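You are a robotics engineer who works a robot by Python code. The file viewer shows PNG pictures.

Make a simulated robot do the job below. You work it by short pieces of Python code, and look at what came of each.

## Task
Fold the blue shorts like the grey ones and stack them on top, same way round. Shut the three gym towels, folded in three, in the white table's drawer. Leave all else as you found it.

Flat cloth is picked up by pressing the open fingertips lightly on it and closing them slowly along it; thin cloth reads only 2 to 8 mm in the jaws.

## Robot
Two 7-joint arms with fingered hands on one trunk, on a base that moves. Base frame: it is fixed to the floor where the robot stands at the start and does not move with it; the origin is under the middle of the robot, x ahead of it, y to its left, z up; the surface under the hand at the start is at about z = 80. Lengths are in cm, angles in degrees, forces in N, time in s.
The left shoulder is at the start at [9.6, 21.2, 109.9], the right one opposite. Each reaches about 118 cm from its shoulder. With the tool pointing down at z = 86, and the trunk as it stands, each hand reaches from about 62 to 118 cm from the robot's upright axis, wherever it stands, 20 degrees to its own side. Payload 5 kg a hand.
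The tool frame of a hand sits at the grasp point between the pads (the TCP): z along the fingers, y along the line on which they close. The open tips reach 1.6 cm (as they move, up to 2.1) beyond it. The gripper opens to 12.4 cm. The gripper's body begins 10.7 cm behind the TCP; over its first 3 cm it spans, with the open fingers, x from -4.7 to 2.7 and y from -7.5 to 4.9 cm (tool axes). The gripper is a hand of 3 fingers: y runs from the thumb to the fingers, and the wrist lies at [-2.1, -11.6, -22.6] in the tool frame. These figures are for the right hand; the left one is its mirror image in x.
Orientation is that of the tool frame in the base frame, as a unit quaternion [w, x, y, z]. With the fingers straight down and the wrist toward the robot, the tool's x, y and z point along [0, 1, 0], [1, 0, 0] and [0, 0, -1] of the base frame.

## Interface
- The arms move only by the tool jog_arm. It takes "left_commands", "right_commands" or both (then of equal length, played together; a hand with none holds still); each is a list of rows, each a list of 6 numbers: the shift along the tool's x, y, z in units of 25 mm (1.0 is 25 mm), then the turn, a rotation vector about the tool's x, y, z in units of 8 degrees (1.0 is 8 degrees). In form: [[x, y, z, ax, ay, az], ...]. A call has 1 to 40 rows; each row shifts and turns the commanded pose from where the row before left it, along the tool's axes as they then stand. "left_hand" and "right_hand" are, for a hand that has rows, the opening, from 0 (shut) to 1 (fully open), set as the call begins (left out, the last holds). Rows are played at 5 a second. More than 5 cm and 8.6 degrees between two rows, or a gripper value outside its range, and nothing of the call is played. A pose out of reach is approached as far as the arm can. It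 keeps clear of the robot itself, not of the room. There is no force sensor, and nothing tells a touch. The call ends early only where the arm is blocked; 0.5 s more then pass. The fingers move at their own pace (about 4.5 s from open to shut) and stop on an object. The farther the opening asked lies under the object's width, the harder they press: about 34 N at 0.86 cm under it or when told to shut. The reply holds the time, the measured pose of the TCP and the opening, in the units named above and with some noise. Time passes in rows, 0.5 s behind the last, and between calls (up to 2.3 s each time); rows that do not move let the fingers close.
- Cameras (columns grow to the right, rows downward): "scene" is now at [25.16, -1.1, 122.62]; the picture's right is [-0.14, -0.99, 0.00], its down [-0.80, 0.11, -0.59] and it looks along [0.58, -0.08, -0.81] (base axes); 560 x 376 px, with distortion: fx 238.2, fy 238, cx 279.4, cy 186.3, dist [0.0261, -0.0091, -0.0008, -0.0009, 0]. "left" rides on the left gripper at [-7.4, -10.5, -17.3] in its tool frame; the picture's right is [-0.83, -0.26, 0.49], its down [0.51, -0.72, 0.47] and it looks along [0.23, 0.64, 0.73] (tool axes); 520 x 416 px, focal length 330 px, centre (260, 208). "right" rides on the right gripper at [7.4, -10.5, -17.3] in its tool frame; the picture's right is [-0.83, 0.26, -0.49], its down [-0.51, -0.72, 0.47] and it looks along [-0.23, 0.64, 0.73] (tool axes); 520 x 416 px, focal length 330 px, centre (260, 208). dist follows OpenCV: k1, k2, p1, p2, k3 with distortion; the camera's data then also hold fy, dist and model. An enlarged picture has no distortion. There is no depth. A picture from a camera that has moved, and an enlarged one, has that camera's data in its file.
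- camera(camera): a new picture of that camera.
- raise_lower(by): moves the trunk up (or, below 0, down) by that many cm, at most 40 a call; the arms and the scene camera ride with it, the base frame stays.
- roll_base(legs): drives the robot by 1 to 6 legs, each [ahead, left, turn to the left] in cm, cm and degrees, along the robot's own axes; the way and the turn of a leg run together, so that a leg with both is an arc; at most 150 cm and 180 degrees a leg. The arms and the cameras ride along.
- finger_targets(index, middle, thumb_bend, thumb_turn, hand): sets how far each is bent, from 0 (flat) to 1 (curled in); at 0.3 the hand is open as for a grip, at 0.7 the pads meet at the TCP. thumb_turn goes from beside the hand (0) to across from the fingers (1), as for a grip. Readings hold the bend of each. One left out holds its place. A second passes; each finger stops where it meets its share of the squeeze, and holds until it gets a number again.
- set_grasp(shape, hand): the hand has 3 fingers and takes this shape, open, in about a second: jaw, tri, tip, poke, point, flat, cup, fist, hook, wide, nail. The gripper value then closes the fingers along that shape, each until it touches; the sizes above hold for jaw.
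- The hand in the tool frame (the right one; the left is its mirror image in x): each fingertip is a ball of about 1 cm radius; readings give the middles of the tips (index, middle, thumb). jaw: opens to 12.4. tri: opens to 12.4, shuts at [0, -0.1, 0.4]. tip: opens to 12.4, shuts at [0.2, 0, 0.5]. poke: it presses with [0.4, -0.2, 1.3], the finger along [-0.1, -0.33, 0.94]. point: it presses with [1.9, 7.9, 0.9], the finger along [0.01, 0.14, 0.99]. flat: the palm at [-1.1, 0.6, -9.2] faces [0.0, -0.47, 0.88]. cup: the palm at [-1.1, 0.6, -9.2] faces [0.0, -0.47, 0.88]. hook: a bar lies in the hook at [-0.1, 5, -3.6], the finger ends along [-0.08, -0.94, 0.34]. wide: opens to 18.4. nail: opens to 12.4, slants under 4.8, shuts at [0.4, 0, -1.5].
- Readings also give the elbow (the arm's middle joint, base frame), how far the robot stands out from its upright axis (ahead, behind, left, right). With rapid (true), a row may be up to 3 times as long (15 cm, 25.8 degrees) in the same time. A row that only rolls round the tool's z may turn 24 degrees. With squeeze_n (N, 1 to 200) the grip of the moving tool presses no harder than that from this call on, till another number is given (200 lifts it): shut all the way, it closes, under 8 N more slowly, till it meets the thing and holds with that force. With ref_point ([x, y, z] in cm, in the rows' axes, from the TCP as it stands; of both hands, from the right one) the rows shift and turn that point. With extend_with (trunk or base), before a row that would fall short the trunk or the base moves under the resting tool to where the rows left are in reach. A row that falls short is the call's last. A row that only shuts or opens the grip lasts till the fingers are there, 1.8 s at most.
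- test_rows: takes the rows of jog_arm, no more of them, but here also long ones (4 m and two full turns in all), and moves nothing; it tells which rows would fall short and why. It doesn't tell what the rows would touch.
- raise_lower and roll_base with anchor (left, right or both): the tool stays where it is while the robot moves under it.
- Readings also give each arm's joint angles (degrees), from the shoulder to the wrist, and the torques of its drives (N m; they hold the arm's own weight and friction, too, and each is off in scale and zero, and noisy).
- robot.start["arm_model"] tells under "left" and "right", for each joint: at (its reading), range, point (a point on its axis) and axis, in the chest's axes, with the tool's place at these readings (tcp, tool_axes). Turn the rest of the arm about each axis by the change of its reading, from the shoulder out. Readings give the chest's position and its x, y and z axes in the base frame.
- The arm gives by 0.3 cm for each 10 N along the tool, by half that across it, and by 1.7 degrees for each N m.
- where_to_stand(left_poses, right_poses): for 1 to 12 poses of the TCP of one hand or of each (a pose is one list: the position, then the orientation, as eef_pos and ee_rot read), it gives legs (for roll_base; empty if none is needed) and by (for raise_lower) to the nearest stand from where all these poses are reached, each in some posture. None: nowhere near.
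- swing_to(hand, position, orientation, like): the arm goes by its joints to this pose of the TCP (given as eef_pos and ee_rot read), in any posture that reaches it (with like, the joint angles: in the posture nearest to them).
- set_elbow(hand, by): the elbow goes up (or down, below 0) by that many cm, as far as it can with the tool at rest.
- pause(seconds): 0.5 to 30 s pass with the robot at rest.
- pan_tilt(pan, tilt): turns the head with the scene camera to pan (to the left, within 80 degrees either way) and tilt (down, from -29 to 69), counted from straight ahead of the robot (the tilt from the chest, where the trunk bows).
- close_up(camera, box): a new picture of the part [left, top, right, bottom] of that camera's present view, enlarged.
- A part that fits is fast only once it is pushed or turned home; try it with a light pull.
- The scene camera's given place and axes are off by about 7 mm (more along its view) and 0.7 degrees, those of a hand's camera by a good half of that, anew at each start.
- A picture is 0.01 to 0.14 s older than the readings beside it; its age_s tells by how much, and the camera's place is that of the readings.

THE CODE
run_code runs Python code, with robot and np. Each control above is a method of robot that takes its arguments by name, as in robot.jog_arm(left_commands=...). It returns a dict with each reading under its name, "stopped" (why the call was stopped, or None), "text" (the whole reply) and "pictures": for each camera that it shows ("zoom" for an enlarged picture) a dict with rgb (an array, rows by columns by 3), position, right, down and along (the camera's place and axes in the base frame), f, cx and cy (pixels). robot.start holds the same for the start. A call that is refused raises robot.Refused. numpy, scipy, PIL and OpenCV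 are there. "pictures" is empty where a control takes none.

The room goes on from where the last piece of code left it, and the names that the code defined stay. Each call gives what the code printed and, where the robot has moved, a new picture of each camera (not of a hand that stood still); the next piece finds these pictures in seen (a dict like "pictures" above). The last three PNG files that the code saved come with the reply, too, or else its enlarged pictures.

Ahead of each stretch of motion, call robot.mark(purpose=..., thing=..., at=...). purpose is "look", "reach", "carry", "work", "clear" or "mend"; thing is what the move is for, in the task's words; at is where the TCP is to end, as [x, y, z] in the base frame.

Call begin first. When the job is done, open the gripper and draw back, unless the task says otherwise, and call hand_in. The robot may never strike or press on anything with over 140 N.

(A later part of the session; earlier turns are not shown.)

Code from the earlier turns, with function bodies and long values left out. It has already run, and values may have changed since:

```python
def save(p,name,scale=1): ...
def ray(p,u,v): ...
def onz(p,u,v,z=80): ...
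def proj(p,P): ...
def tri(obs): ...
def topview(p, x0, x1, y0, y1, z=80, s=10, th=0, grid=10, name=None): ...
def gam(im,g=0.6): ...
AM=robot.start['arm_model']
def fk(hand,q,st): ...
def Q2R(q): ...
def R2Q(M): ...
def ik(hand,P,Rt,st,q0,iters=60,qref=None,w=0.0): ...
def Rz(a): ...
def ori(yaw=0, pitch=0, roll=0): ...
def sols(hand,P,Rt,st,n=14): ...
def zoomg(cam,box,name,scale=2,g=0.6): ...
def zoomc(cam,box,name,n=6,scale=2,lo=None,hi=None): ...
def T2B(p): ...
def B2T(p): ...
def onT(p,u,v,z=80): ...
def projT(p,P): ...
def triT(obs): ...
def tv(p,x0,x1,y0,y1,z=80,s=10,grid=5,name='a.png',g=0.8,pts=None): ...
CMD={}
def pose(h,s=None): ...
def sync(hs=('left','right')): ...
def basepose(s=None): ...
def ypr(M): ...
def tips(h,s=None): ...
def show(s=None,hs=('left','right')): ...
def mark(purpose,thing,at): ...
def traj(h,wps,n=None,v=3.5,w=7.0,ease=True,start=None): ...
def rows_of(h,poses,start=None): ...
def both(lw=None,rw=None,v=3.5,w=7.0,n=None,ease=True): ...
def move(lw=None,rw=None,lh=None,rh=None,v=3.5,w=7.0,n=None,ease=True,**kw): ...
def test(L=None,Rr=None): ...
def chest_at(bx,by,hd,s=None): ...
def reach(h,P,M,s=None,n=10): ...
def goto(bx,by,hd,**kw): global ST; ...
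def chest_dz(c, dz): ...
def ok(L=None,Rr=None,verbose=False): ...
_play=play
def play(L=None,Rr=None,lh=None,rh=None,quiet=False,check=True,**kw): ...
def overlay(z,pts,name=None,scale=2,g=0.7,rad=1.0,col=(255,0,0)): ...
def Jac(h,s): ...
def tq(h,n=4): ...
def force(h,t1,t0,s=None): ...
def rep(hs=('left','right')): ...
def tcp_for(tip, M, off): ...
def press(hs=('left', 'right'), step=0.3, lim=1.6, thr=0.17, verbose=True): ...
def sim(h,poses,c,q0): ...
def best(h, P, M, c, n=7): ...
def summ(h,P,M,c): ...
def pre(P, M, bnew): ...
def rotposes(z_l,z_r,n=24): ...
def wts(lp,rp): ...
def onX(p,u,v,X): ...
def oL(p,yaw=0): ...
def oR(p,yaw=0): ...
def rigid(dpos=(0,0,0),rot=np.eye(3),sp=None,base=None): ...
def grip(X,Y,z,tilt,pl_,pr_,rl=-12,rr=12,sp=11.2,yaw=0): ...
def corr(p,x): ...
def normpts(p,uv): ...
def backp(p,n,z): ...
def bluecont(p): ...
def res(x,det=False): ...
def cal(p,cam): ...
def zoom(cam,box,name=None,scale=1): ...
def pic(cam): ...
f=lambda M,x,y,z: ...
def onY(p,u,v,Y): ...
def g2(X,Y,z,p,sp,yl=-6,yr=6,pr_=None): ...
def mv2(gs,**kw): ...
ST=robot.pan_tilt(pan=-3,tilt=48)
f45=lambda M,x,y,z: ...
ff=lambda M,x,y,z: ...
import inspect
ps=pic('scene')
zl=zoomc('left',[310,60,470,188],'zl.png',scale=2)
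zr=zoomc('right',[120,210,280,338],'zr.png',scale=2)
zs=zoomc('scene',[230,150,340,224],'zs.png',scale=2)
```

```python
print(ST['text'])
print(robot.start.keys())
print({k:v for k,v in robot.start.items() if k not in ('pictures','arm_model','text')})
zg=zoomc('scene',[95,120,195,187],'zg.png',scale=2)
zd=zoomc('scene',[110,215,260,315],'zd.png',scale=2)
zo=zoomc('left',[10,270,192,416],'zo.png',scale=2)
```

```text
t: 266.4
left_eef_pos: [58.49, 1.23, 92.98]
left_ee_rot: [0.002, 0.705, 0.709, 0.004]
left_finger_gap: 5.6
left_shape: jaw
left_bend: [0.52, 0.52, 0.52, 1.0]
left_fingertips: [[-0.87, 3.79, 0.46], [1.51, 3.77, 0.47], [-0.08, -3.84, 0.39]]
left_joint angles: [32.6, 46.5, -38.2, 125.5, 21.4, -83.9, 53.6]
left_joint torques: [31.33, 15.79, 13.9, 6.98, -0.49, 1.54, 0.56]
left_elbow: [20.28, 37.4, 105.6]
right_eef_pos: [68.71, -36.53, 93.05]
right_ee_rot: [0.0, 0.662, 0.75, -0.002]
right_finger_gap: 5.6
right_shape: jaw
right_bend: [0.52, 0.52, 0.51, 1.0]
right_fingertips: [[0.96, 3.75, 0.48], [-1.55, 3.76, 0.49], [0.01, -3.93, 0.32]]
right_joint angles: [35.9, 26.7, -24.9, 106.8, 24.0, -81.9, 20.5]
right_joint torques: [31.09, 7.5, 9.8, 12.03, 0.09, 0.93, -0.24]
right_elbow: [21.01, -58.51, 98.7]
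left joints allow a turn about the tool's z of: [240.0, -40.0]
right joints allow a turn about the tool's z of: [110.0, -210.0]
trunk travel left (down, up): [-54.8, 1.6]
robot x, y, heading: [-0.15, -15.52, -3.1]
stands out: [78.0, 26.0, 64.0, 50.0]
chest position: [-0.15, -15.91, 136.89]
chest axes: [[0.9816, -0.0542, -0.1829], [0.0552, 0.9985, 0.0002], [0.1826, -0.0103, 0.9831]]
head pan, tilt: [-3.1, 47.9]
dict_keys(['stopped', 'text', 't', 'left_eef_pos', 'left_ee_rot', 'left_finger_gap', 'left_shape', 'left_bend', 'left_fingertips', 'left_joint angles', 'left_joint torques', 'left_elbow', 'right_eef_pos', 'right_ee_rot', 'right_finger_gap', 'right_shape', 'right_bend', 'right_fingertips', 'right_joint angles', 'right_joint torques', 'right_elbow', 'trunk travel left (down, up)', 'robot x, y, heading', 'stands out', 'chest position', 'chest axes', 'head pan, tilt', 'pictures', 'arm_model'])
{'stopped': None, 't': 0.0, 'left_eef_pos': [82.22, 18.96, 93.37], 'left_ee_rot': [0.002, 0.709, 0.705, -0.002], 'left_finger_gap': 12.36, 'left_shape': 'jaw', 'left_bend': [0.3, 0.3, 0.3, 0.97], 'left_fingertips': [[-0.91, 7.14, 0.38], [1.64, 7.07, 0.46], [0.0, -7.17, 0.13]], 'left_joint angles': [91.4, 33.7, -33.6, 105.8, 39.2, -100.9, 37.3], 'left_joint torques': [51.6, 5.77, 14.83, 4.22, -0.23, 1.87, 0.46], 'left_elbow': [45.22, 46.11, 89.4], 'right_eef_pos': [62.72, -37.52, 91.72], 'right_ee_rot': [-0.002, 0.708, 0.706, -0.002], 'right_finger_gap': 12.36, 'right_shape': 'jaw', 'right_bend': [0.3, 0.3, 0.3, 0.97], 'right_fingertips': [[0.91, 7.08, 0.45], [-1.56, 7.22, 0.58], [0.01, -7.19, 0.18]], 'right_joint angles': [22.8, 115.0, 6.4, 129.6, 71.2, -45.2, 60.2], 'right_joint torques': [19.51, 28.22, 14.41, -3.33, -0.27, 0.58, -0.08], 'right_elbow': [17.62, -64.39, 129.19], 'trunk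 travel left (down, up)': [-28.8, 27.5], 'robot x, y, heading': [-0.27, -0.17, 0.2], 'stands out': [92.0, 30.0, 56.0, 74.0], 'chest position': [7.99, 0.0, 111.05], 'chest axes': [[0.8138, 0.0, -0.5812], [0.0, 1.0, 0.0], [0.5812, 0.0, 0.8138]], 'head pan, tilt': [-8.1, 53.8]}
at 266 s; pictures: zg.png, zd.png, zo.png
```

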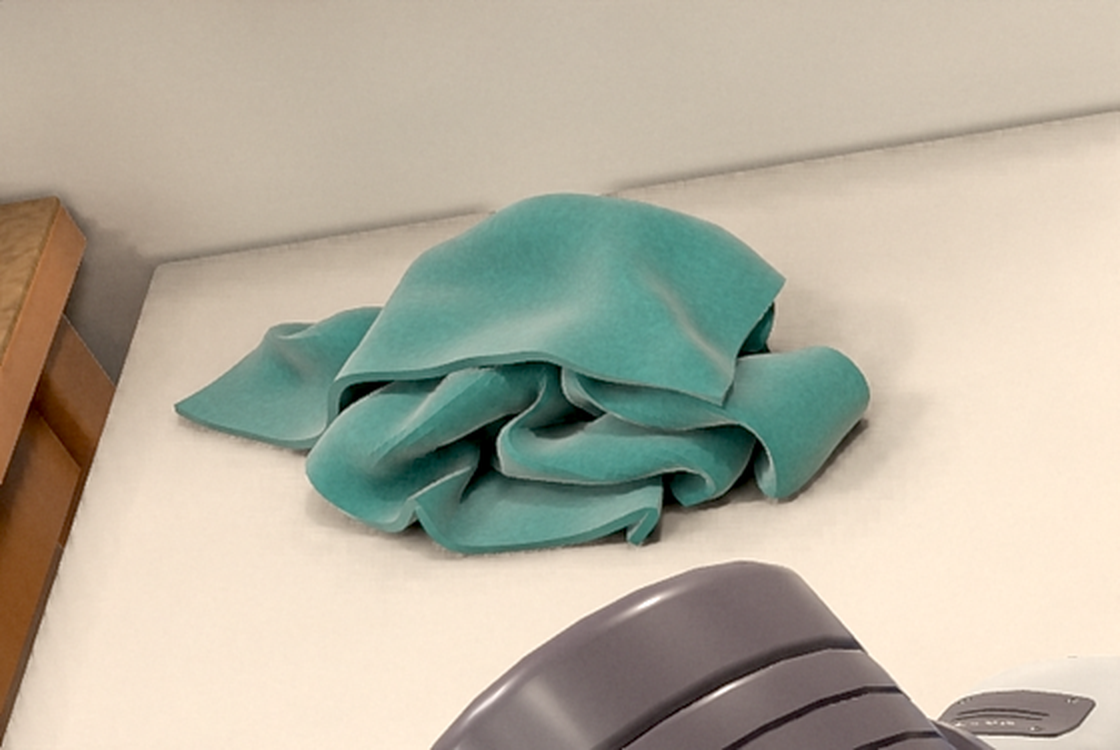

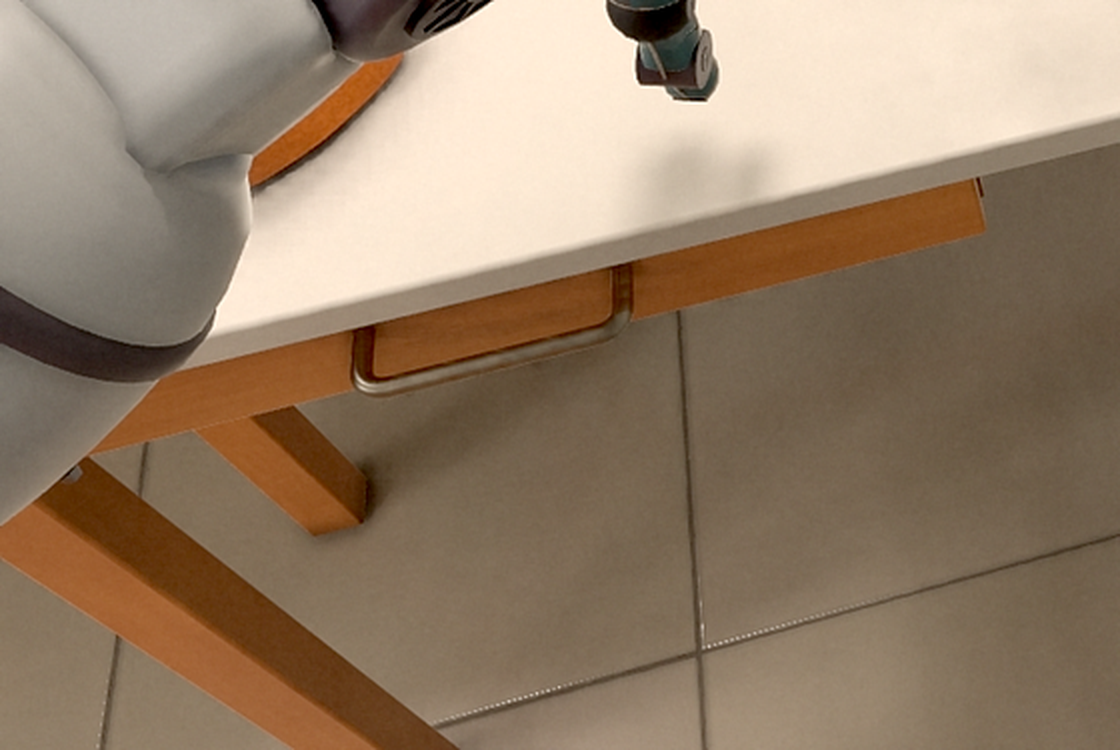

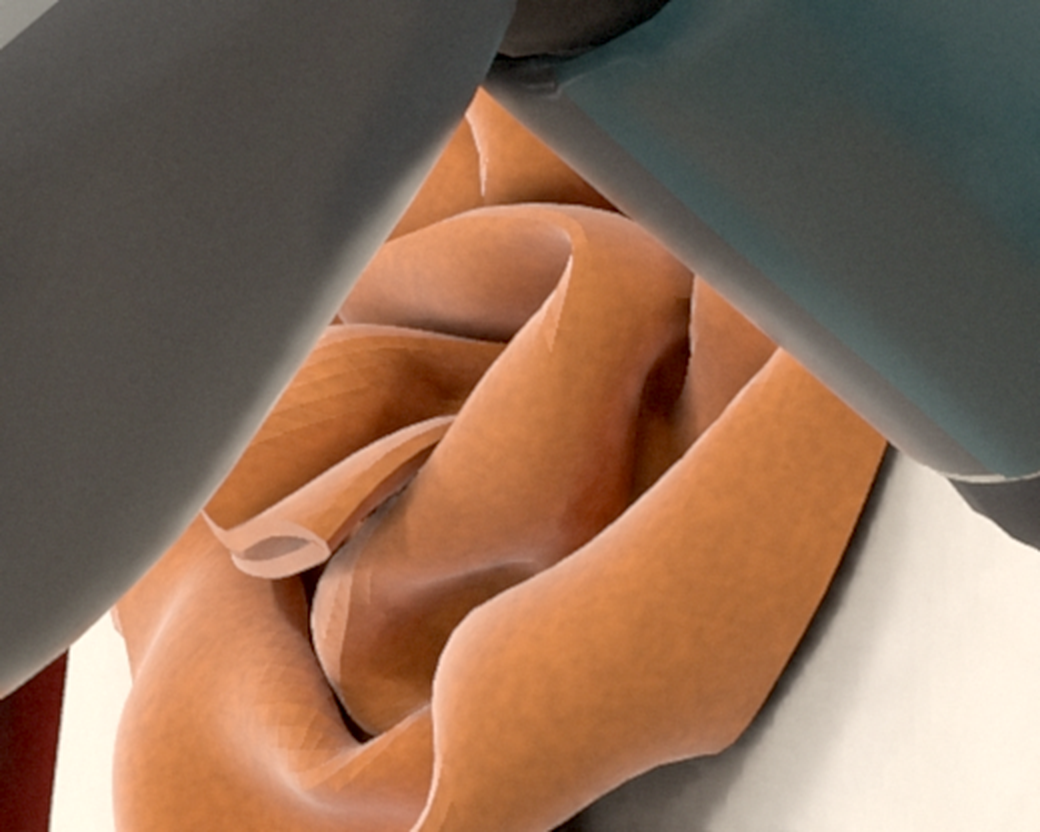

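```python
Ml=ori(-14,-8,0);Mr=ori(-2,-8,0)
lw=[ff(Ml,70,-22,91),ff(Ml,76.5,-27,87),ff(Ml,76.8,-27.2,84.3)]
rw=[ff(Mr,71,-47.5,90.5),ff(Mr,73.2,-47.2,86.4),ff(Mr,73.4,-47.2,83.7)]
L,Rr=both(lw,rw,v=3.0)
print(ok(L,Rr,True))
mark('reach','purple towel',lw[-1][0])
play(L,Rr)
t0={h:np.array(ST[h+'_joint torques']) for h in ('left','right')}
print(tips('left'),tips('right'))
```

```text
every row is in reach
True
t 269.0 stopped None base [ -2.64 -15.29 -12.3 ] chest [ -2.73 -15.66 136.9 ]
  left [ 73.17 -26.34  85.39] ypr [-13.5  -7.6   0.6] gap 5.6 err [ 0.05 -0.05  0.05] elbow [ 38.  12. 104.] q [ 52  21 -48  85  23 -78  41]
  right [ 69.66 -47.07  84.83] ypr [-2.1 -8.  -0.2] gap 5.6 err [ 0.05 -0.01  0.09] elbow [ 19. -57. 100.] q [ 44  20 -29  84  25 -77  15]
[[ 76.56 -28.04  84.43]
 [ 77.1  -25.73  84.44]
 [ 69.4  -25.51  85.51]] [[ 73.34 -46.25  83.83]
 [ 73.26 -48.75  83.83]
 [ 65.73 -46.92  85.06]]
at 269 s; pictures: scene, right, left
```

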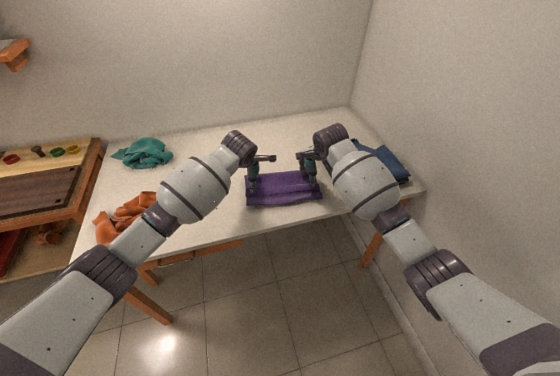

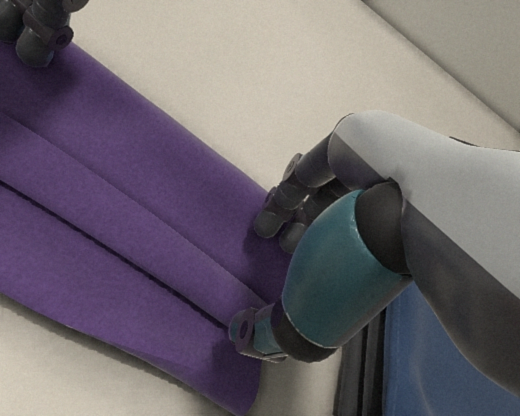

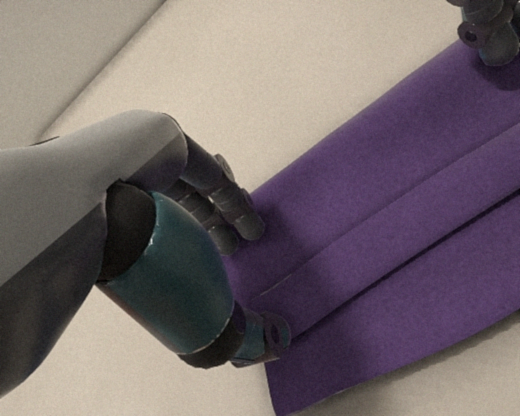

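```python
mark('work','purple towel',CMD['left'][0]-[0,0,1.2])
d=press(step=0.4,lim=1.2)
print(d);print(tips('left'),tips('right'))
zl=zoomc('left',[170,170,370,330],'zl.png',scale=2,n=3)
zr=zoomc('right',[150,170,350,330],'zr.png',scale=2,n=3)
```

```text
left cmd z 84.94 lag 0.03 F [0.1 0.8 0.5]
right cmd z 84.34 lag -0.03 F [-0.4 -1.2  0.1]
left cmd z 84.54 lag 0.05 F [-1.1  1.9  1.9]
right cmd z 83.94 lag -0.02 F [-0.7 -0.   0.2]
left cmd z 84.14 lag 0.09 F [-1.1  0.8  0.9]
right cmd z 83.54 lag 0.0 F [-0.4 -0.2  0.1]
{'left': False, 'right': False}
[[ 76.59 -28.05  83.33]
 [ 77.13 -25.73  83.34]
 [ 69.43 -25.51  84.39]] [[ 73.34 -46.23  82.63]
 [ 73.26 -48.73  82.63]
 [ 65.73 -46.9   83.86]]
at 271 s; pictures: scene, right, left, zl.png, zr.png
```

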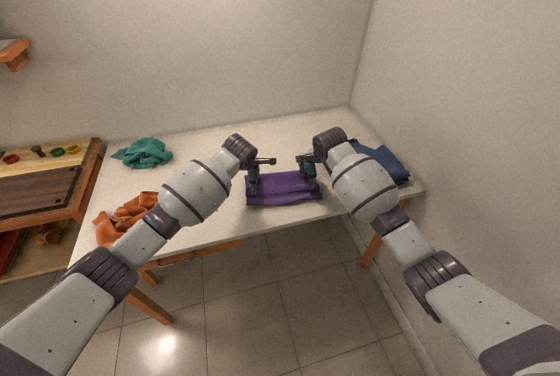

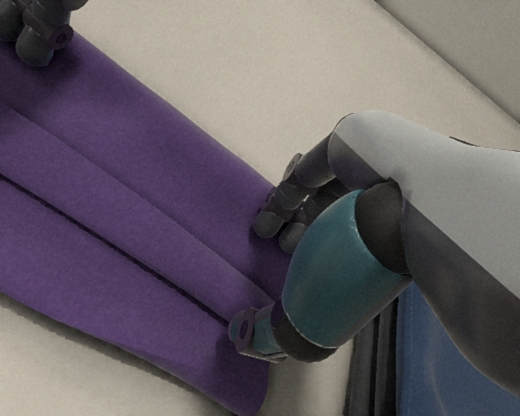

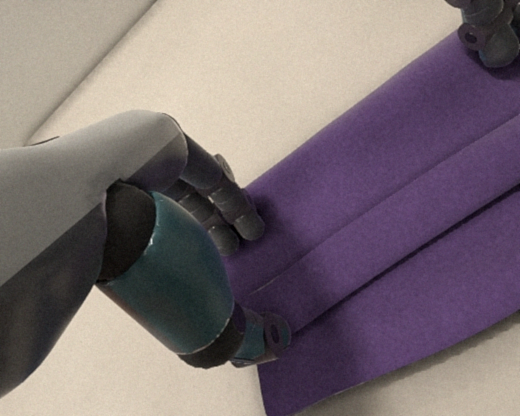

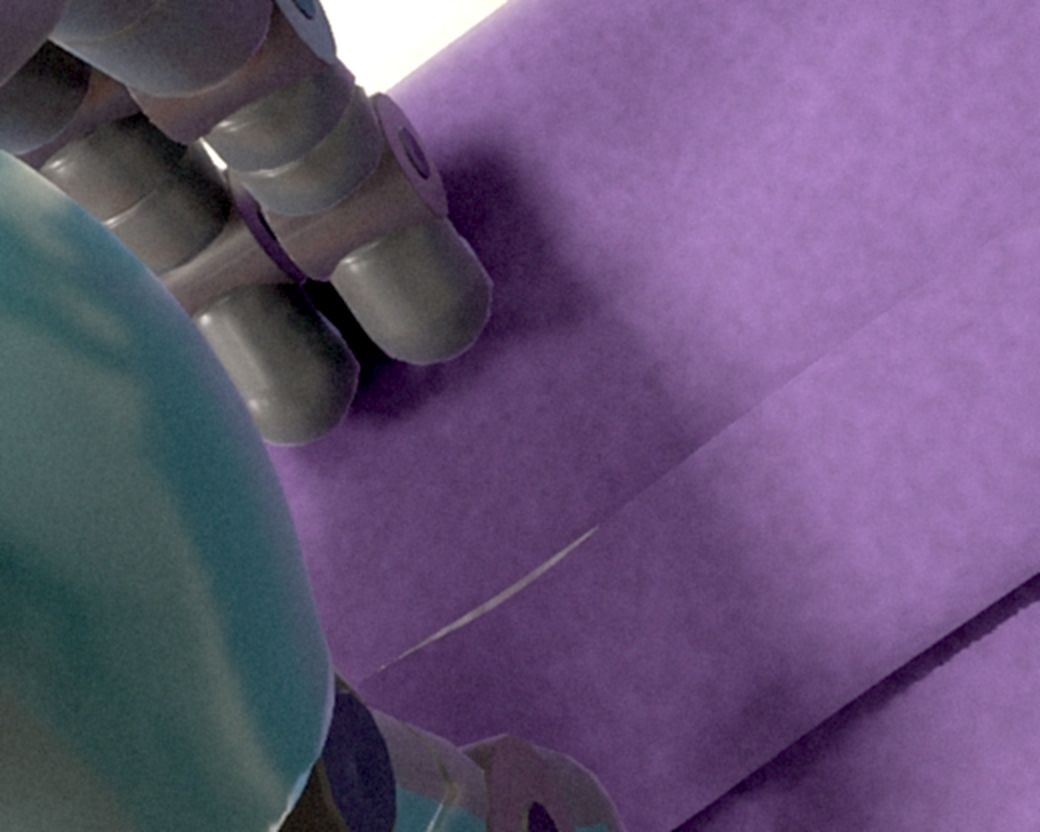

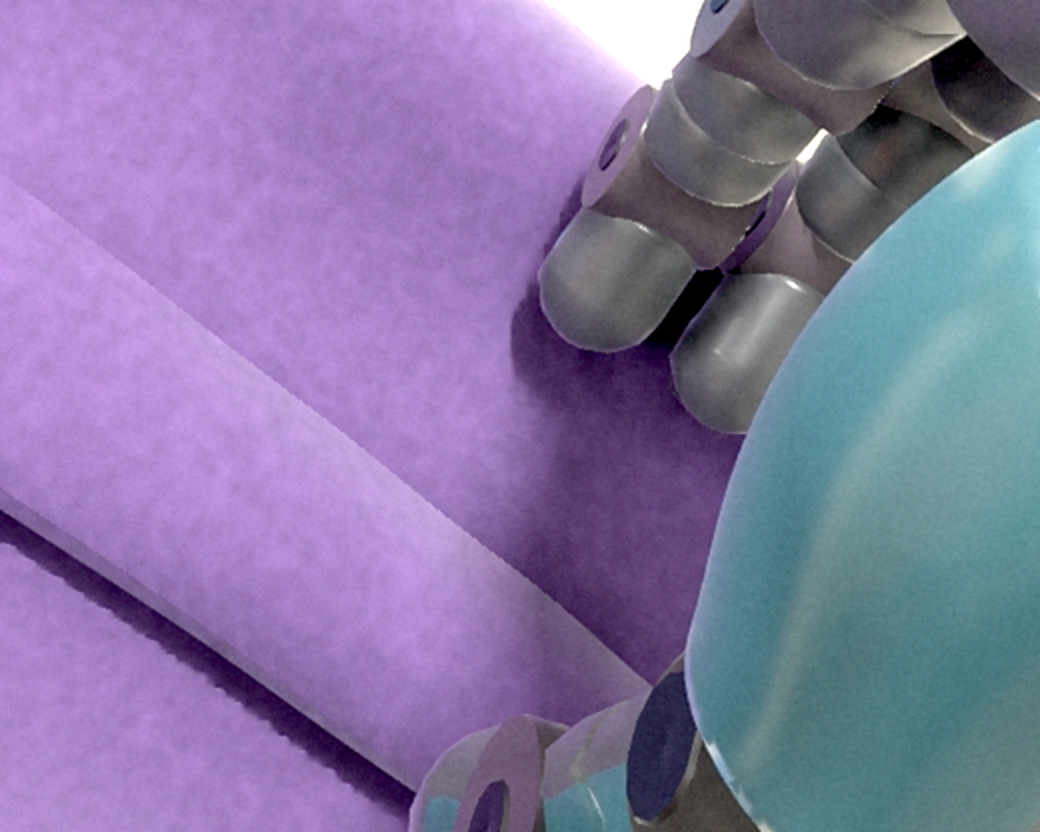

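```python
d=Rz(-8.5)@np.array([-1,0,0.])
lw=[(CMD['left'][0]+6.5*d,None)];rw=[(CMD['right'][0]+6.5*d,None)]
mark('work','purple towel',lw[-1][0])
move(lw,rw,v=1.1)
for h in ('left','right'): print(h,force(h,ST[h+'_joint torques'],t0[h]).round(1),tips(h)[0])
zs=zoomc('scene',[230,150,340,224],'zs.png',scale=2,n=3)
```

```text
t 272.8 stopped None base [ -2.64 -15.29 -12.3 ] chest [ -2.74 -15.65 136.9 ]
  left [ 66.79 -25.34  84.13] ypr [-13.5  -7.4   0.6] gap 5.6 err [ 0.1  -0.02 -0.01] elbow [ 35.  15. 101.] q [ 46  24 -48  95  20 -82  45]
  right [ 63.19 -46.19  83.57] ypr [-2.1 -7.9 -0.1] gap 5.6 err [ 0.01 -0.08  0.03] elbow [ 13. -58.  98.] q [ 36  23 -28  95  24 -79  18]
left [1.8 0.2 1.6] [ 70.18 -27.05  83.18]
right [ 1.6 -0.2  1.5] [ 66.87 -45.36  82.58]
at 273 s; pictures: scene, right, left, zs.png
```

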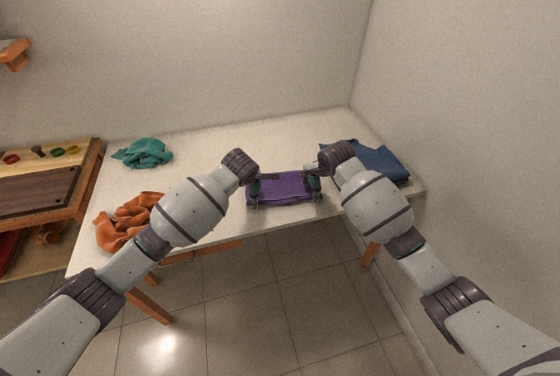

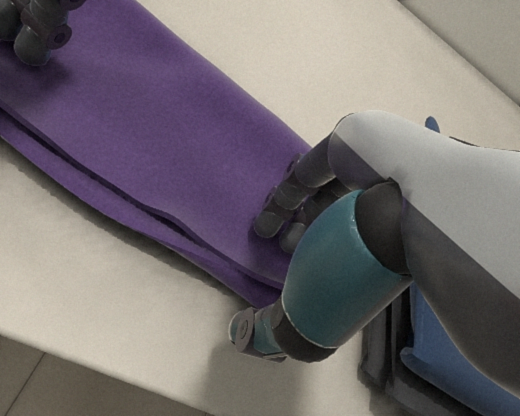

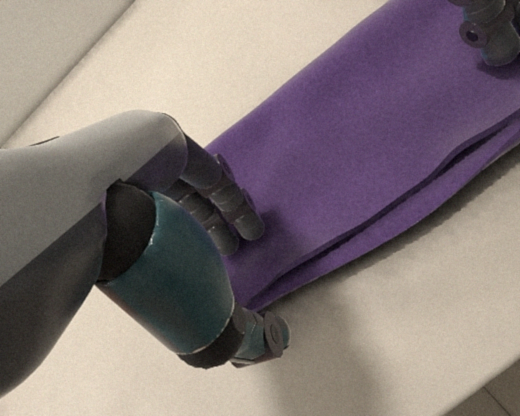

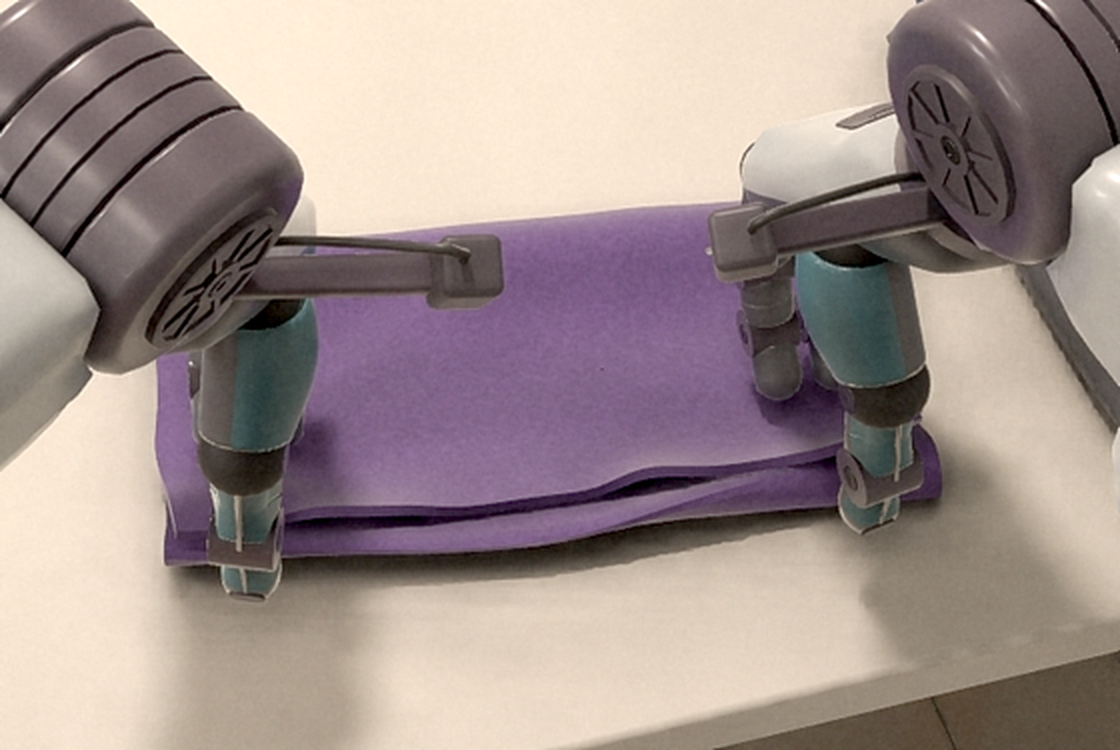

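```python
zd=zoomc('scene',[110,215,260,315],'zd.png',scale=2,n=3)
for b in [(-20,-16,0),(-25,-16,0),(-15,-16,0)]:
    c=chest_at(*b);print(b)
    for h,P,M in [('left',(54.3,6.5,72.6),ori(0,65,0)),('left',(22,6.5,72.6),ori(0,65,0)),('left',(22,6.5,72.6),ori(0,35,0)),
                  ('left',(66,-26,83),ori(-12,5,0)),('right',(62,-46,83),ori(0,5,0)),
                  ('left',(54,-26,80),ori(-6,48,0)),('right',(54,-46,80),ori(6,48,0)),
                  ('left',(50,14,82),ori(-6,45,0)),('right',(50,-6,82),ori(6,45,0)),
                  ('left',(41,14,72.5),ori(-6,22,0)),('right',(41,-6,72.5),ori(6,22,0))]:
        print('  ',h,P,summ(h,np.array(P,float),M,c))
```

```text
(-20, -16, 0)
   left (54.3, 6.5, 72.6) [-12.   5.  89.]..[-5. 25. 95.] q[ 18 -13  27  68 -50  38  32]
   left (22, 6.5, 72.6) [-40.  -1.  94.]..[-17.  38. 102.] q[-20  23 -19  97  42  47 -28]
   left (22, 6.5, 72.6) [-43.  12.  96.]..[-18.  43. 107.] q[-25  17  -7 116 -55 -15  68]
   left (66, -26, 83) [ 14.  -1. 101.]..[ 18.   5. 104.] q[ 53   1 -42  63   9 -58  29]
   right (62, -46, 83) [  5. -53.  97.]..[  7. -63. 105.] q[ 41  31 -29  81  24 -57  23]
   left (54, -26, 80) [-10.  -1.  90.]..[ 1. 12. 93.] q[ 27   8 -48  82 -67 -39  87]
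   right (54, -46, 80) [-14. -54.  92.]..[-13. -60.  95.] q[ 11  22  -9  89 -18  -3  40]
   left (50, 14, 82) [-18.  23.  92.]..[-13.  36. 100.] q[  7  28 -10  98 -15  -9  42]
   right (50, -6, 82) [-10. -36.  89.]..[  0. -46.  93.] q[ 10 -13 -20  91 -59 -18  48]
   left (41, 14, 72.5) [-21.  25.  93.]..[-12.  41. 105.] q[  5  39 -20 102   0 -28  39]
   right (41, -6, 72.5) [-14. -36.  89.]..[ -2. -47.  93.] q[ 18   7 -45  94 -34 -51  54]
(-25, -16, 0)
   left (54.3, 6.5, 72.6) [-11.   5.  90.]..[-7. 21. 94.] q[ 24 -12  28  60 -48  39  29]
   left (22, 6.5, 72.6) [-42.   1.  92.]..[-21.  37. 101.] q[-17  14 -10  94  27  39 -17]
   left (22, 6.5, 72.6) [-44.  13.  94.]..[-22.  41. 105.] q[-18  19 -10 113 -48 -18  64]
   left (66, -26, 83) [ 13.  -3. 106.]..[ 15.   2. 108.] q[ 59  -2 -41  49  12 -51  25]
   right (62, -46, 83) [  5. -51. 100.]..[  6. -60. 105.] q[ 47  27 -30  71  25 -55  19]
   left (54, -26, 80) [-11.  -4.  91.]..[-1.  9. 94.] q[ 19 -19  -8  75 -90  -6  74]
   right (54, -46, 80) [-14. -54.  92.]..[-14. -56.  93.] q[ 18  22 -11  82 -15  -2  38]
   left (50, 14, 82) [-18.  23.  92.]..[-15.  32.  98.] q[ 13  27 -12  92 -12  -9  39]
   right (50, -6, 82) [-11. -34.  90.]..[ -2. -44.  94.] q[ 25   4 -41  84 -59 -36  73]
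   left (41, 14, 72.5) [-22.  25.  93.]..[-14.  39. 104.] q[ 12  37 -23  96   4 -28  36]
   right (41, -6, 72.5) [-16. -32.  89.]..[ -4. -46.  93.] q[ 22   6 -44  88 -31 -49  53]
(-15, -16, 0)
   left (54.3, 6.5, 72.6) [-12.   4.  89.]..[-3. 28. 96.] q[ 12 -15  27  75 -52  39  35]
   left (22, 6.5, 72.6) [-37.  -6.  96.]..[-13.  39. 103.] q[-21  31 -28  98  52  56 -35]
   left (22, 6.5, 72.6) [-42.  10.  99.]..[-13.  44. 108.] q[-31  13  -4 118 -64 -10  74]
   left (66, -26, 83) [15.  1. 98.]..[ 20.   8. 102.] q[ 48   4 -43  73   7 -63  31]
   right (62, -46, 83) [  6. -54.  95.]..[  8. -66. 105.] q[ 35  34 -27  90  23 -59  26]
   left (54, -26, 80) [-9.  1. 89.]..[ 4. 14. 93.] q[ 24  11 -50  89 -67 -43  86]
   right (54, -46, 80) [-14. -54.  92.]..[ -9. -67.  99.] q[  5  23  -6  95 -21  -3  43]
   left (50, 14, 82) [-18.  23.  93.]..[ -9.  40. 105.] q[  0  28  -7 104 -19  -9  45]
   right (50, -6, 82) [ -9. -37.  89.]..[  3. -48.  93.] q[  4 -11 -23  96 -62 -19  50]
   left (41, 14, 72.5) [-21.  26.  94.]..[ -9.  43. 108.] q[ -2  39 -18 107  -4 -28  42]
   right (41, -6, 72.5) [-13. -37.  89.]..[  1. -49.  92.] q[ 13   9 -47  99 -37 -53  55]
at 273 s; pictures: zd.png
```

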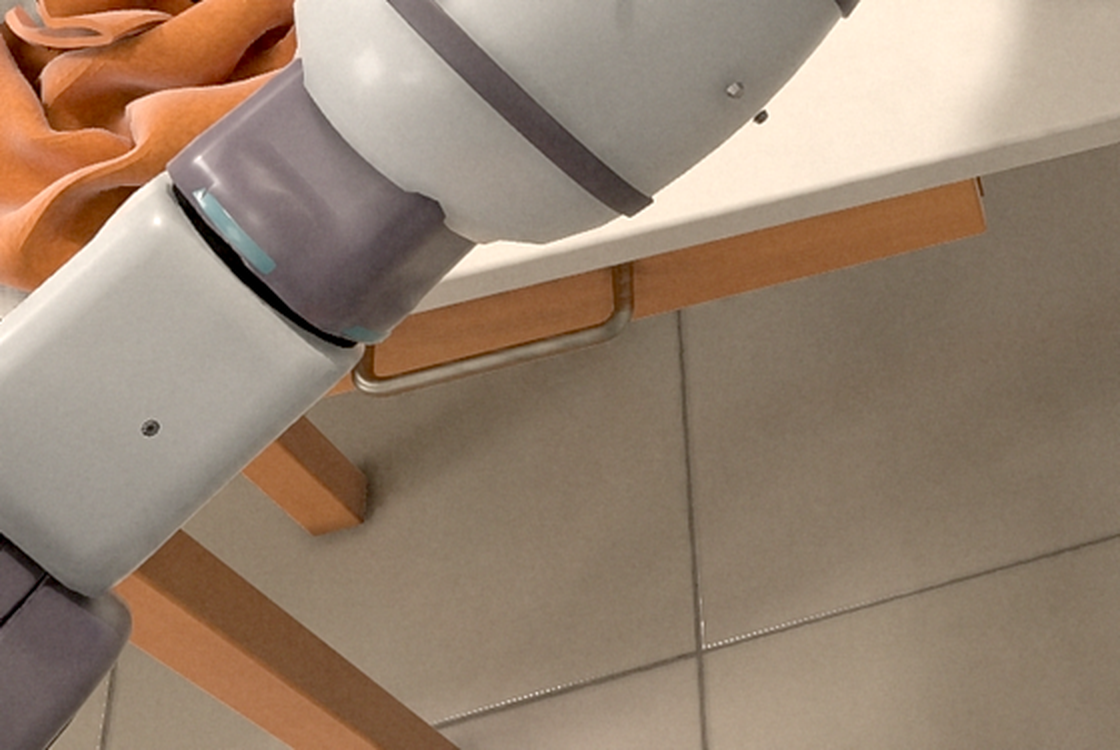

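```python
BD=(-15,-16,0)
P,M=pre((47,0,87),ori(0,35,0),BD)
print(P)
lw=[(CMD['left'][0]+[-0.3,0.3,4.5],ori(-14,0,0)),(P,M)]
rw=[(CMD['right'][0]+[0,0,4],None),(CMD['right'][0]+[4,-2,7],ori(-8,3,0))]
mark('clear','purple towel',P)
move(lw,rw,lh=0.35,v=3.0)
mark('reach','drawer handle',(47,0,87))
goto(*BD)
```

```text
[ 61.35 -12.87  87.  ]
t 275.4 stopped None base [ -2.64 -15.29 -12.3 ] chest [ -2.68 -15.66 136.84]
  left [ 61.36 -12.86  87.01] ypr [-12.7  35.3   0.5] gap 4.31 err [0.02 0.01 0.01] elbow [ 18.  33. 100.] q [ 19  42 -45 118 -31 -54  74]
  right [ 67.16 -48.06  90.58] ypr [-8.2  3.1 -0.4] gap 5.6 err [-0.02  0.05  0.04] elbow [ 14. -59.  98.] q [ 38  23 -26  99  17 -76  24]
t 277.3 stopped None base [-15.08 -16.29  -0.3 ] chest [-15.08 -16.35 136.83]
  left [46.94 -0.15 86.97] ypr [-0.5 35.3  0.6] gap 4.31 err [0. 0. 0.] elbow [ -5.  35. 100.] q [ 19  42 -45 118 -31 -54  74]
  right [ 60.   -33.31  90.54] ypr [ 3.9  3.1 -0.4] gap 5.6 err [0. 0. 0.] elbow [ 10. -55.  98.] q [ 38  23 -26  99  17 -76  24]
at 277 s; pictures: scene, right, left
```

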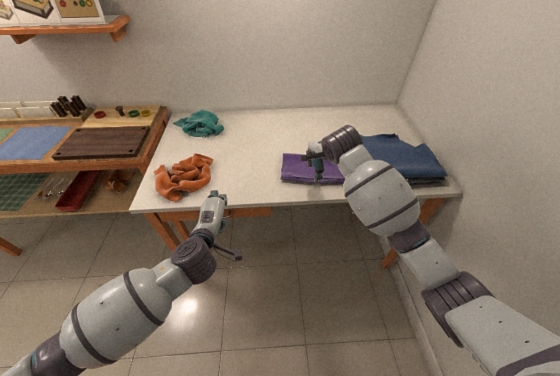

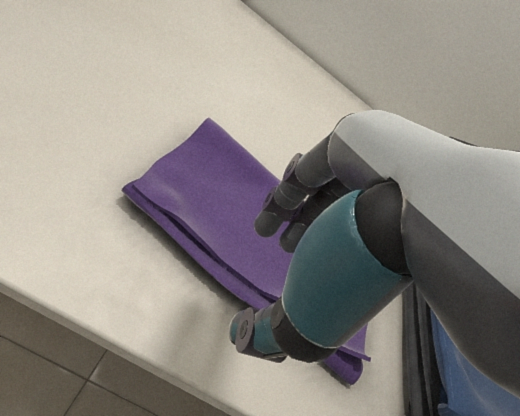

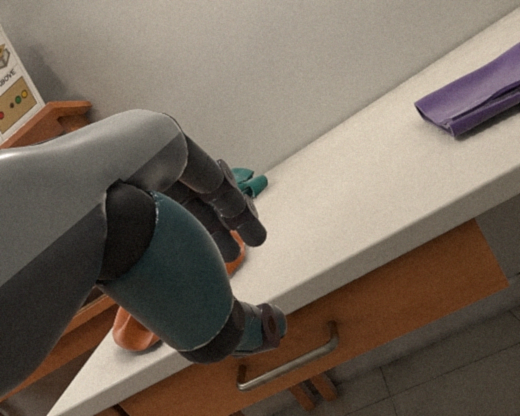

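```python
zh=zoomc('left',[220,300,360,412],'zh.png',scale=2,n=4)
zo=zoomc('scene',[135,100,245,210],'zo.png',scale=2,n=6)
zp=zoomc('scene',[265,120,465,200],'zp.png',scale=2,n=4)
```

```text
at 277 s; pictures: zh.png, zo.png, zp.png
```

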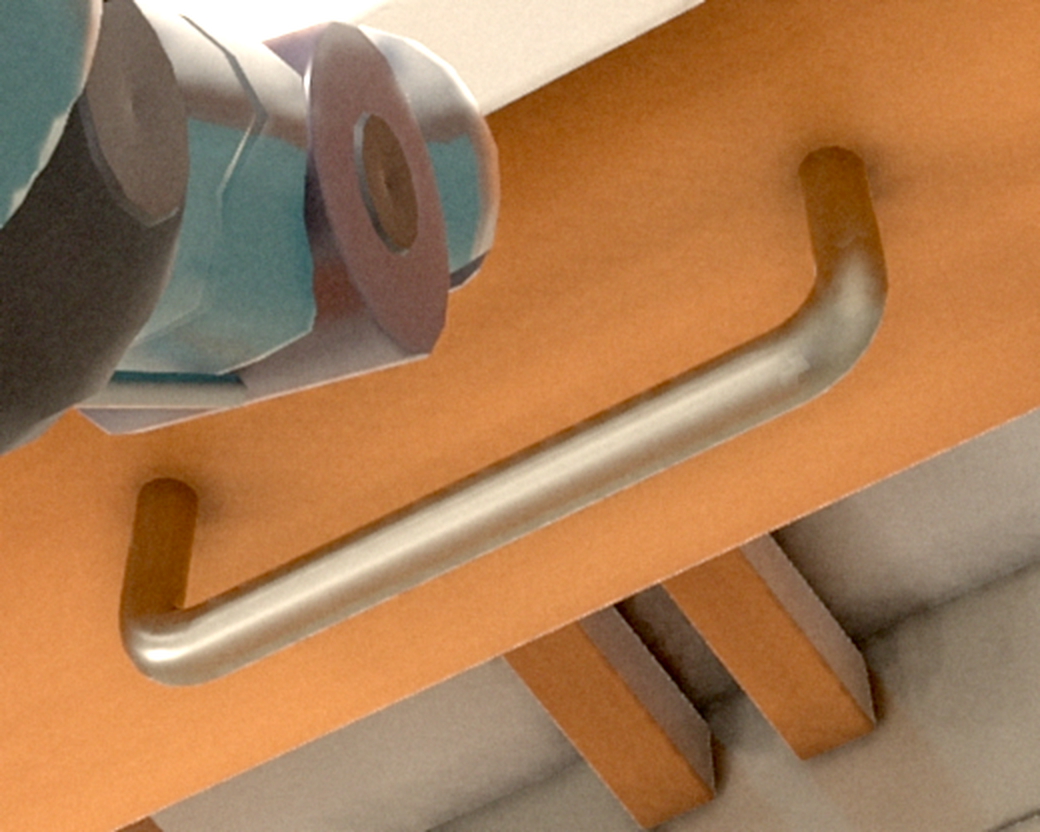

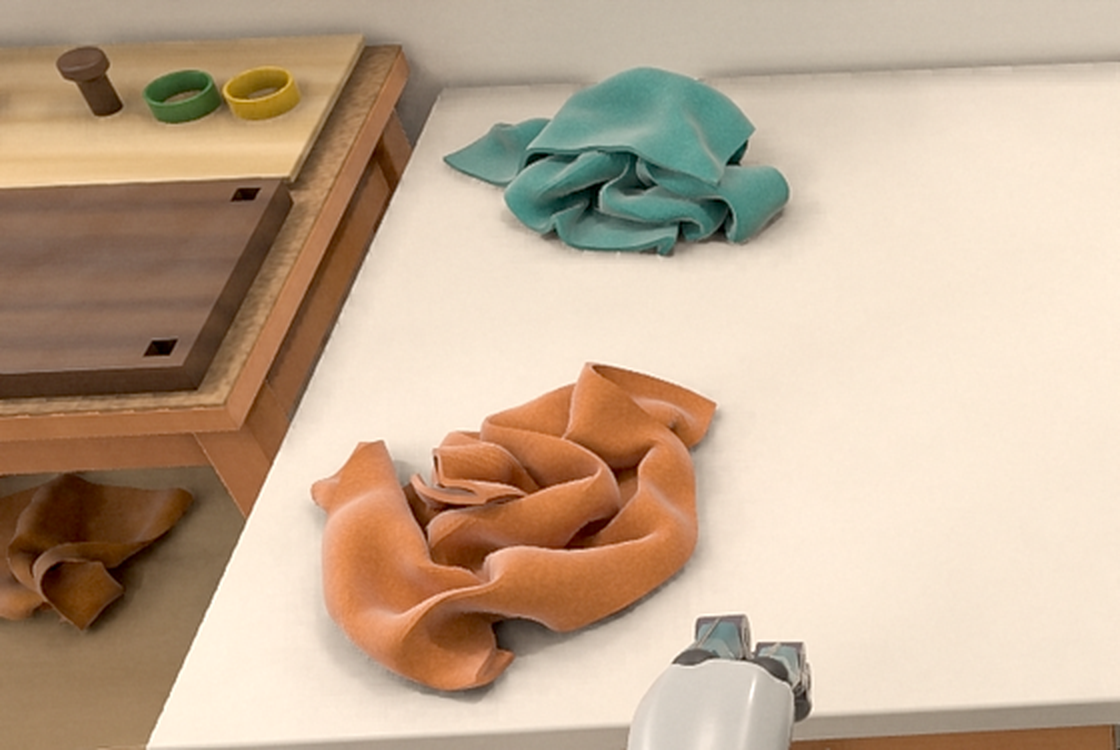

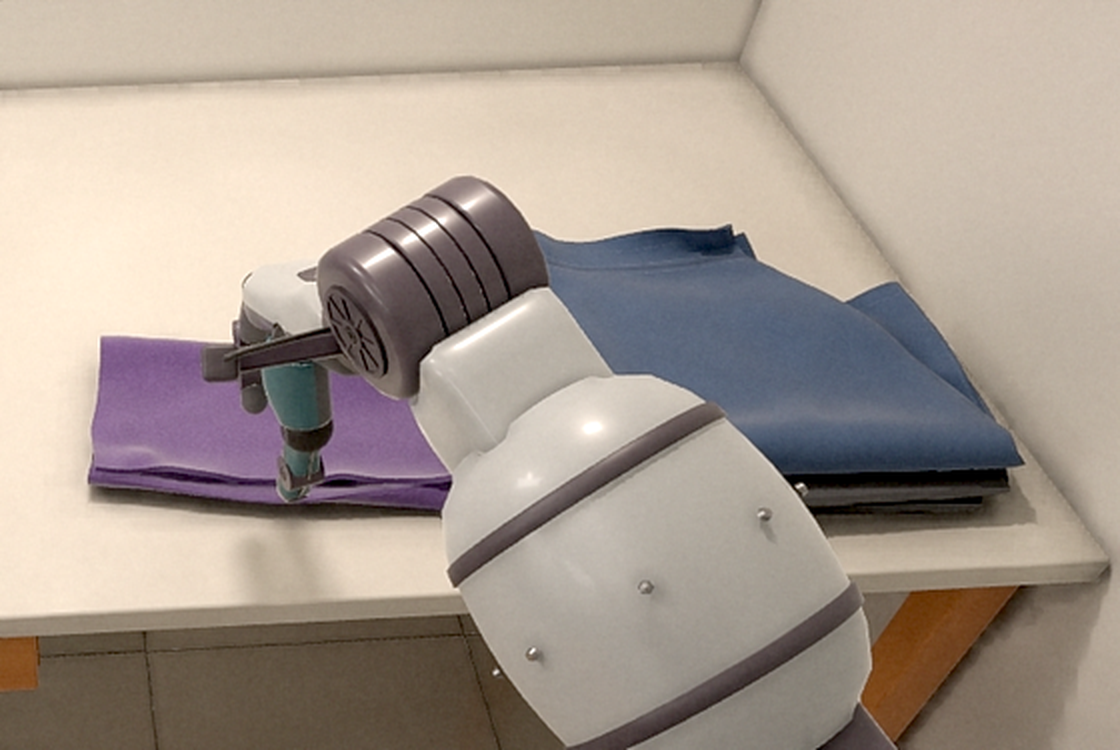

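```python
print(triT([(zh,150/2,665/2),(zd,363/2,388/2)]))
print(triT([(zh,856/2,335/2),(zd,621/2,327/2)]))
for z in (71.5,72,72.6,73):
    print(z,onT(zh,150/2,665/2,z).round(2),onT(zh,856/2,335/2,z).round(2),onT(zh,167/2,497/2,z).round(2),onT(zh,832/2,170/2,z).round(2))
pl=cal(seen['left'],'left')
print('corner',triT([(pl,509,285),(zd,985/2,231/2)]))
print([onT(pl,u,v,80).round(1) for u,v in [(520,166),(300,287),(55,412)]])
```

```text
(array([55.35, 12.14, 72.88]), array([0.05, 0.05]))
(array([54.92,  0.51, 73.18]), array([0.13, 0.13]))
71.5 [56.99 13.42 71.5 ] [56.95  1.29 71.5 ] [60.38 13.61 71.5 ] [60.41  1.14 71.5 ]
72 [56.38 12.97 72.  ] [56.34  1.1  72.  ] [59.7  13.16 72.  ] [59.73  0.95 72.  ]
72.6 [55.66 12.43 72.6 ] [55.61  0.87 72.6 ] [58.88 12.62 72.6 ] [58.91  0.73 72.6 ]
73 [55.17 12.07 73.  ] [55.13  0.72 73.  ] [58.34 12.25 73.  ] [58.37  0.58 73.  ]
corner (array([ 58.36, -16.57,  67.81]), array([0.36, 0.36]))
[array([ 56.1, -20.3,  80. ]), array([55.6,  0.3, 80. ]), array([56.8, 35.1, 80. ])]
at 277 s; pictures: none, as the robot has not moved
```

```python
Mh=ori(0,82,0)
lw=[((46.5,4,78.5),ori(0,66,0)),((49,6.4,73.9),Mh),((51.8,6.4,73.4),Mh)]
L,_=both(lw,None,v=3.0)
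o=sim('left',L,ST,ST['left_joint angles']);print(o[-1][0].round(),o[-1][1],o[-1][2].round())
mark('reach','drawer handle',lw[-1][0])
play(L,None,lh=0.22)
zh2=zoomc('left',[160,160,400,352],'zh.png',scale=2,n=3)
print(tips('left'))
```

```text
[  21.   26.  -47.   63. -123.  -70.  156.] 0.018723285324890676 [[-13.  -4. 136.]
 [-13.   5. 136.]
 [-11.  11. 124.]
 [ -3.  23.  93.]
 [  6.  20.  83.]
 [ 28.   9.  65.]
 [ 33.   9.  68.]]
t 280.3 stopped None base [-15.09 -16.3   -0.3 ] chest [-15.21 -16.34 136.84]
  left [51.78  6.23 73.45] ypr [-0.8 82.1  0.9] gap 2.72 err [-0.02 -0.17  0.05] elbow [-2. 24. 94.] q [  22   27  -50   62 -120  -71  155]
[[52.61  5.32 75.66]
 [52.65  7.7  75.68]
 [51.88  6.28 71.  ]]
at 280 s; pictures: scene, left, zh.png
```

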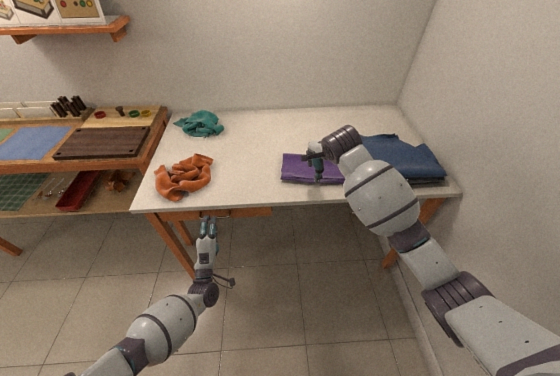

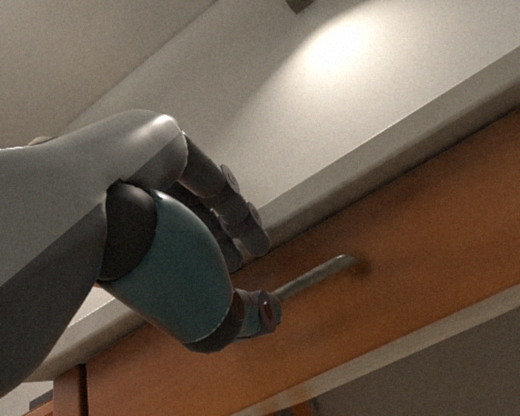

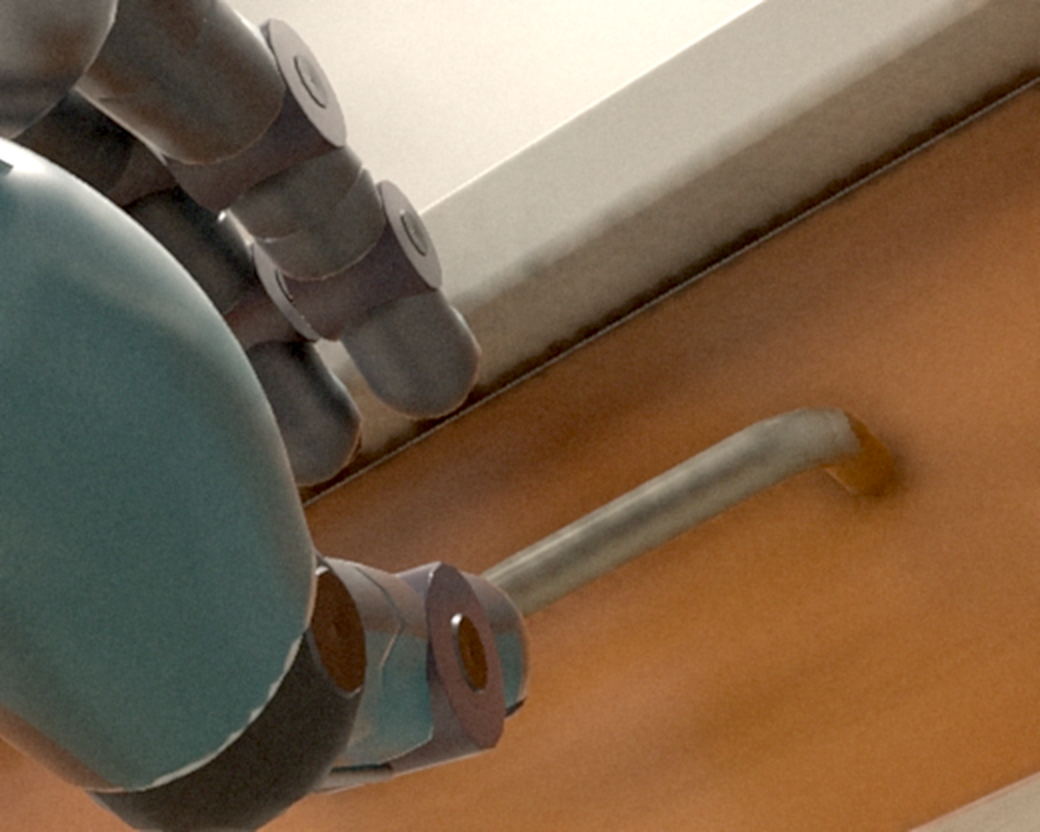

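```python
print(triT([(zh,856/2,335/2),(zh2,826/2,418/2)]))
print(triT([(zh,832/2,170/2),(zh2,868/2,470/2)]))
for X in (54.8,55.2,55.6): print(X,onX(zh2,510/2,594/2,X).round(2),onX(zh2,750/2,460/2,X).round(2),onX(zh,500/2,500/2,X).round(2))
print([j['range'] for j in AM['left']['joints']] if 'joints' in AM['left'] else AM['left'])
```

```text
(array([55.37,  0.72, 72.79]), array([0.07, 0.07]))
(array([58.74,  0.71, 72.73]), array([0.02, 0.02]))
54.8 [54.8   6.3  72.46] [54.8   1.91 72.56] [54.8   6.02 73.31]
55.2 [55.2   6.44 72.59] [55.2   1.97 72.69] [55.2   6.22 72.98]
55.6 [55.6   6.58 72.72] [55.6   2.02 72.83] [55.6   6.43 72.65]
{'at': [91.42, 33.68, -33.62, 105.78, 39.25, -100.91, 37.29], 'range': [[-66.0, 170.0], [-23.0, 147.0], [-147.0, 147.0], [2.0, 144.0], [-164.0, 164.0], [-115.0, 115.0], [-172.0, 172.0]], 'point': [[2.0, 12.79, 0.0], [2.0, 21.17, 0.0], [13.94, 29.13, 0.3], [42.82, 46.05, 4.01], [46.68, 39.12, 16.24], [48.16, 21.28, 40.35], [53.4, 21.24, 38.7]], 'axis': [[0.0, -1.0, 0.0], [-0.0248, 0.0, 0.9997], [-0.8319, -0.5546, -0.0207], [0.4754, -0.6929, -0.542], [-0.0493, 0.5942, -0.8028], [-0.1875, -0.795, -0.5769], [-0.954, 0.0075, 0.2998]], 'slides': [False, False, False, False, False, False, False], 'tcp': [70.67, 18.96, 28.74], 'tool_axes': [[0.0074, 1.0, -0.0014], [0.8136, -0.0052, 0.5815], [0.5814, -0.0055, -0.8136]]}
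at 280 s; pictures: none, as the robot has not moved
```

```python
Mh=ori(0,83,0)
mark('reach','drawer handle',(55.5,6.5,72.7))
move([((53.3,6.5,72.85),Mh),((55.5,6.5,72.7),Mh)],None,v=1.3)
t0={h:np.array(ST[h+'_joint torques']) for h in ('left','right')}
if not ST['stopped']:
    play([CMD['left']]*5,None,lh=0.0)
    print(tips('left'),force('left',ST['left_joint torques'],t0['left']).round(1))
zh3=zoomc('left',[160,160,400,352],'zh.png',scale=2,n=3)
```

```text
t 281.6 stopped None base [-15.1 -16.3  -0.3] chest [-15.22 -16.34 136.83]
  left [55.28  6.41 72.69] ypr [ 0.2 83.1 -0.2] gap 2.67 err [-0.22 -0.09 -0.01] elbow [ 1. 21. 94.] q [  26   23  -51   54 -121  -73  159]
t 284.1 stopped None base [-15.09 -16.3   -0.3 ] chest [-15.05 -16.3  136.86]
  left [55.71  6.47 72.44] ypr [-0.  82.8  0.1] gap 0.0 err [ 0.21 -0.03 -0.26] elbow [ 2. 21. 94.] q [  27   23  -51   53 -121  -73  159]
[[56.02  5.57 72.66]
 [55.88  7.88 72.25]
 [55.79  6.29 71.52]] [13.6 -1.1 -8.8]
at 284 s; pictures: scene, left, zh.png
```

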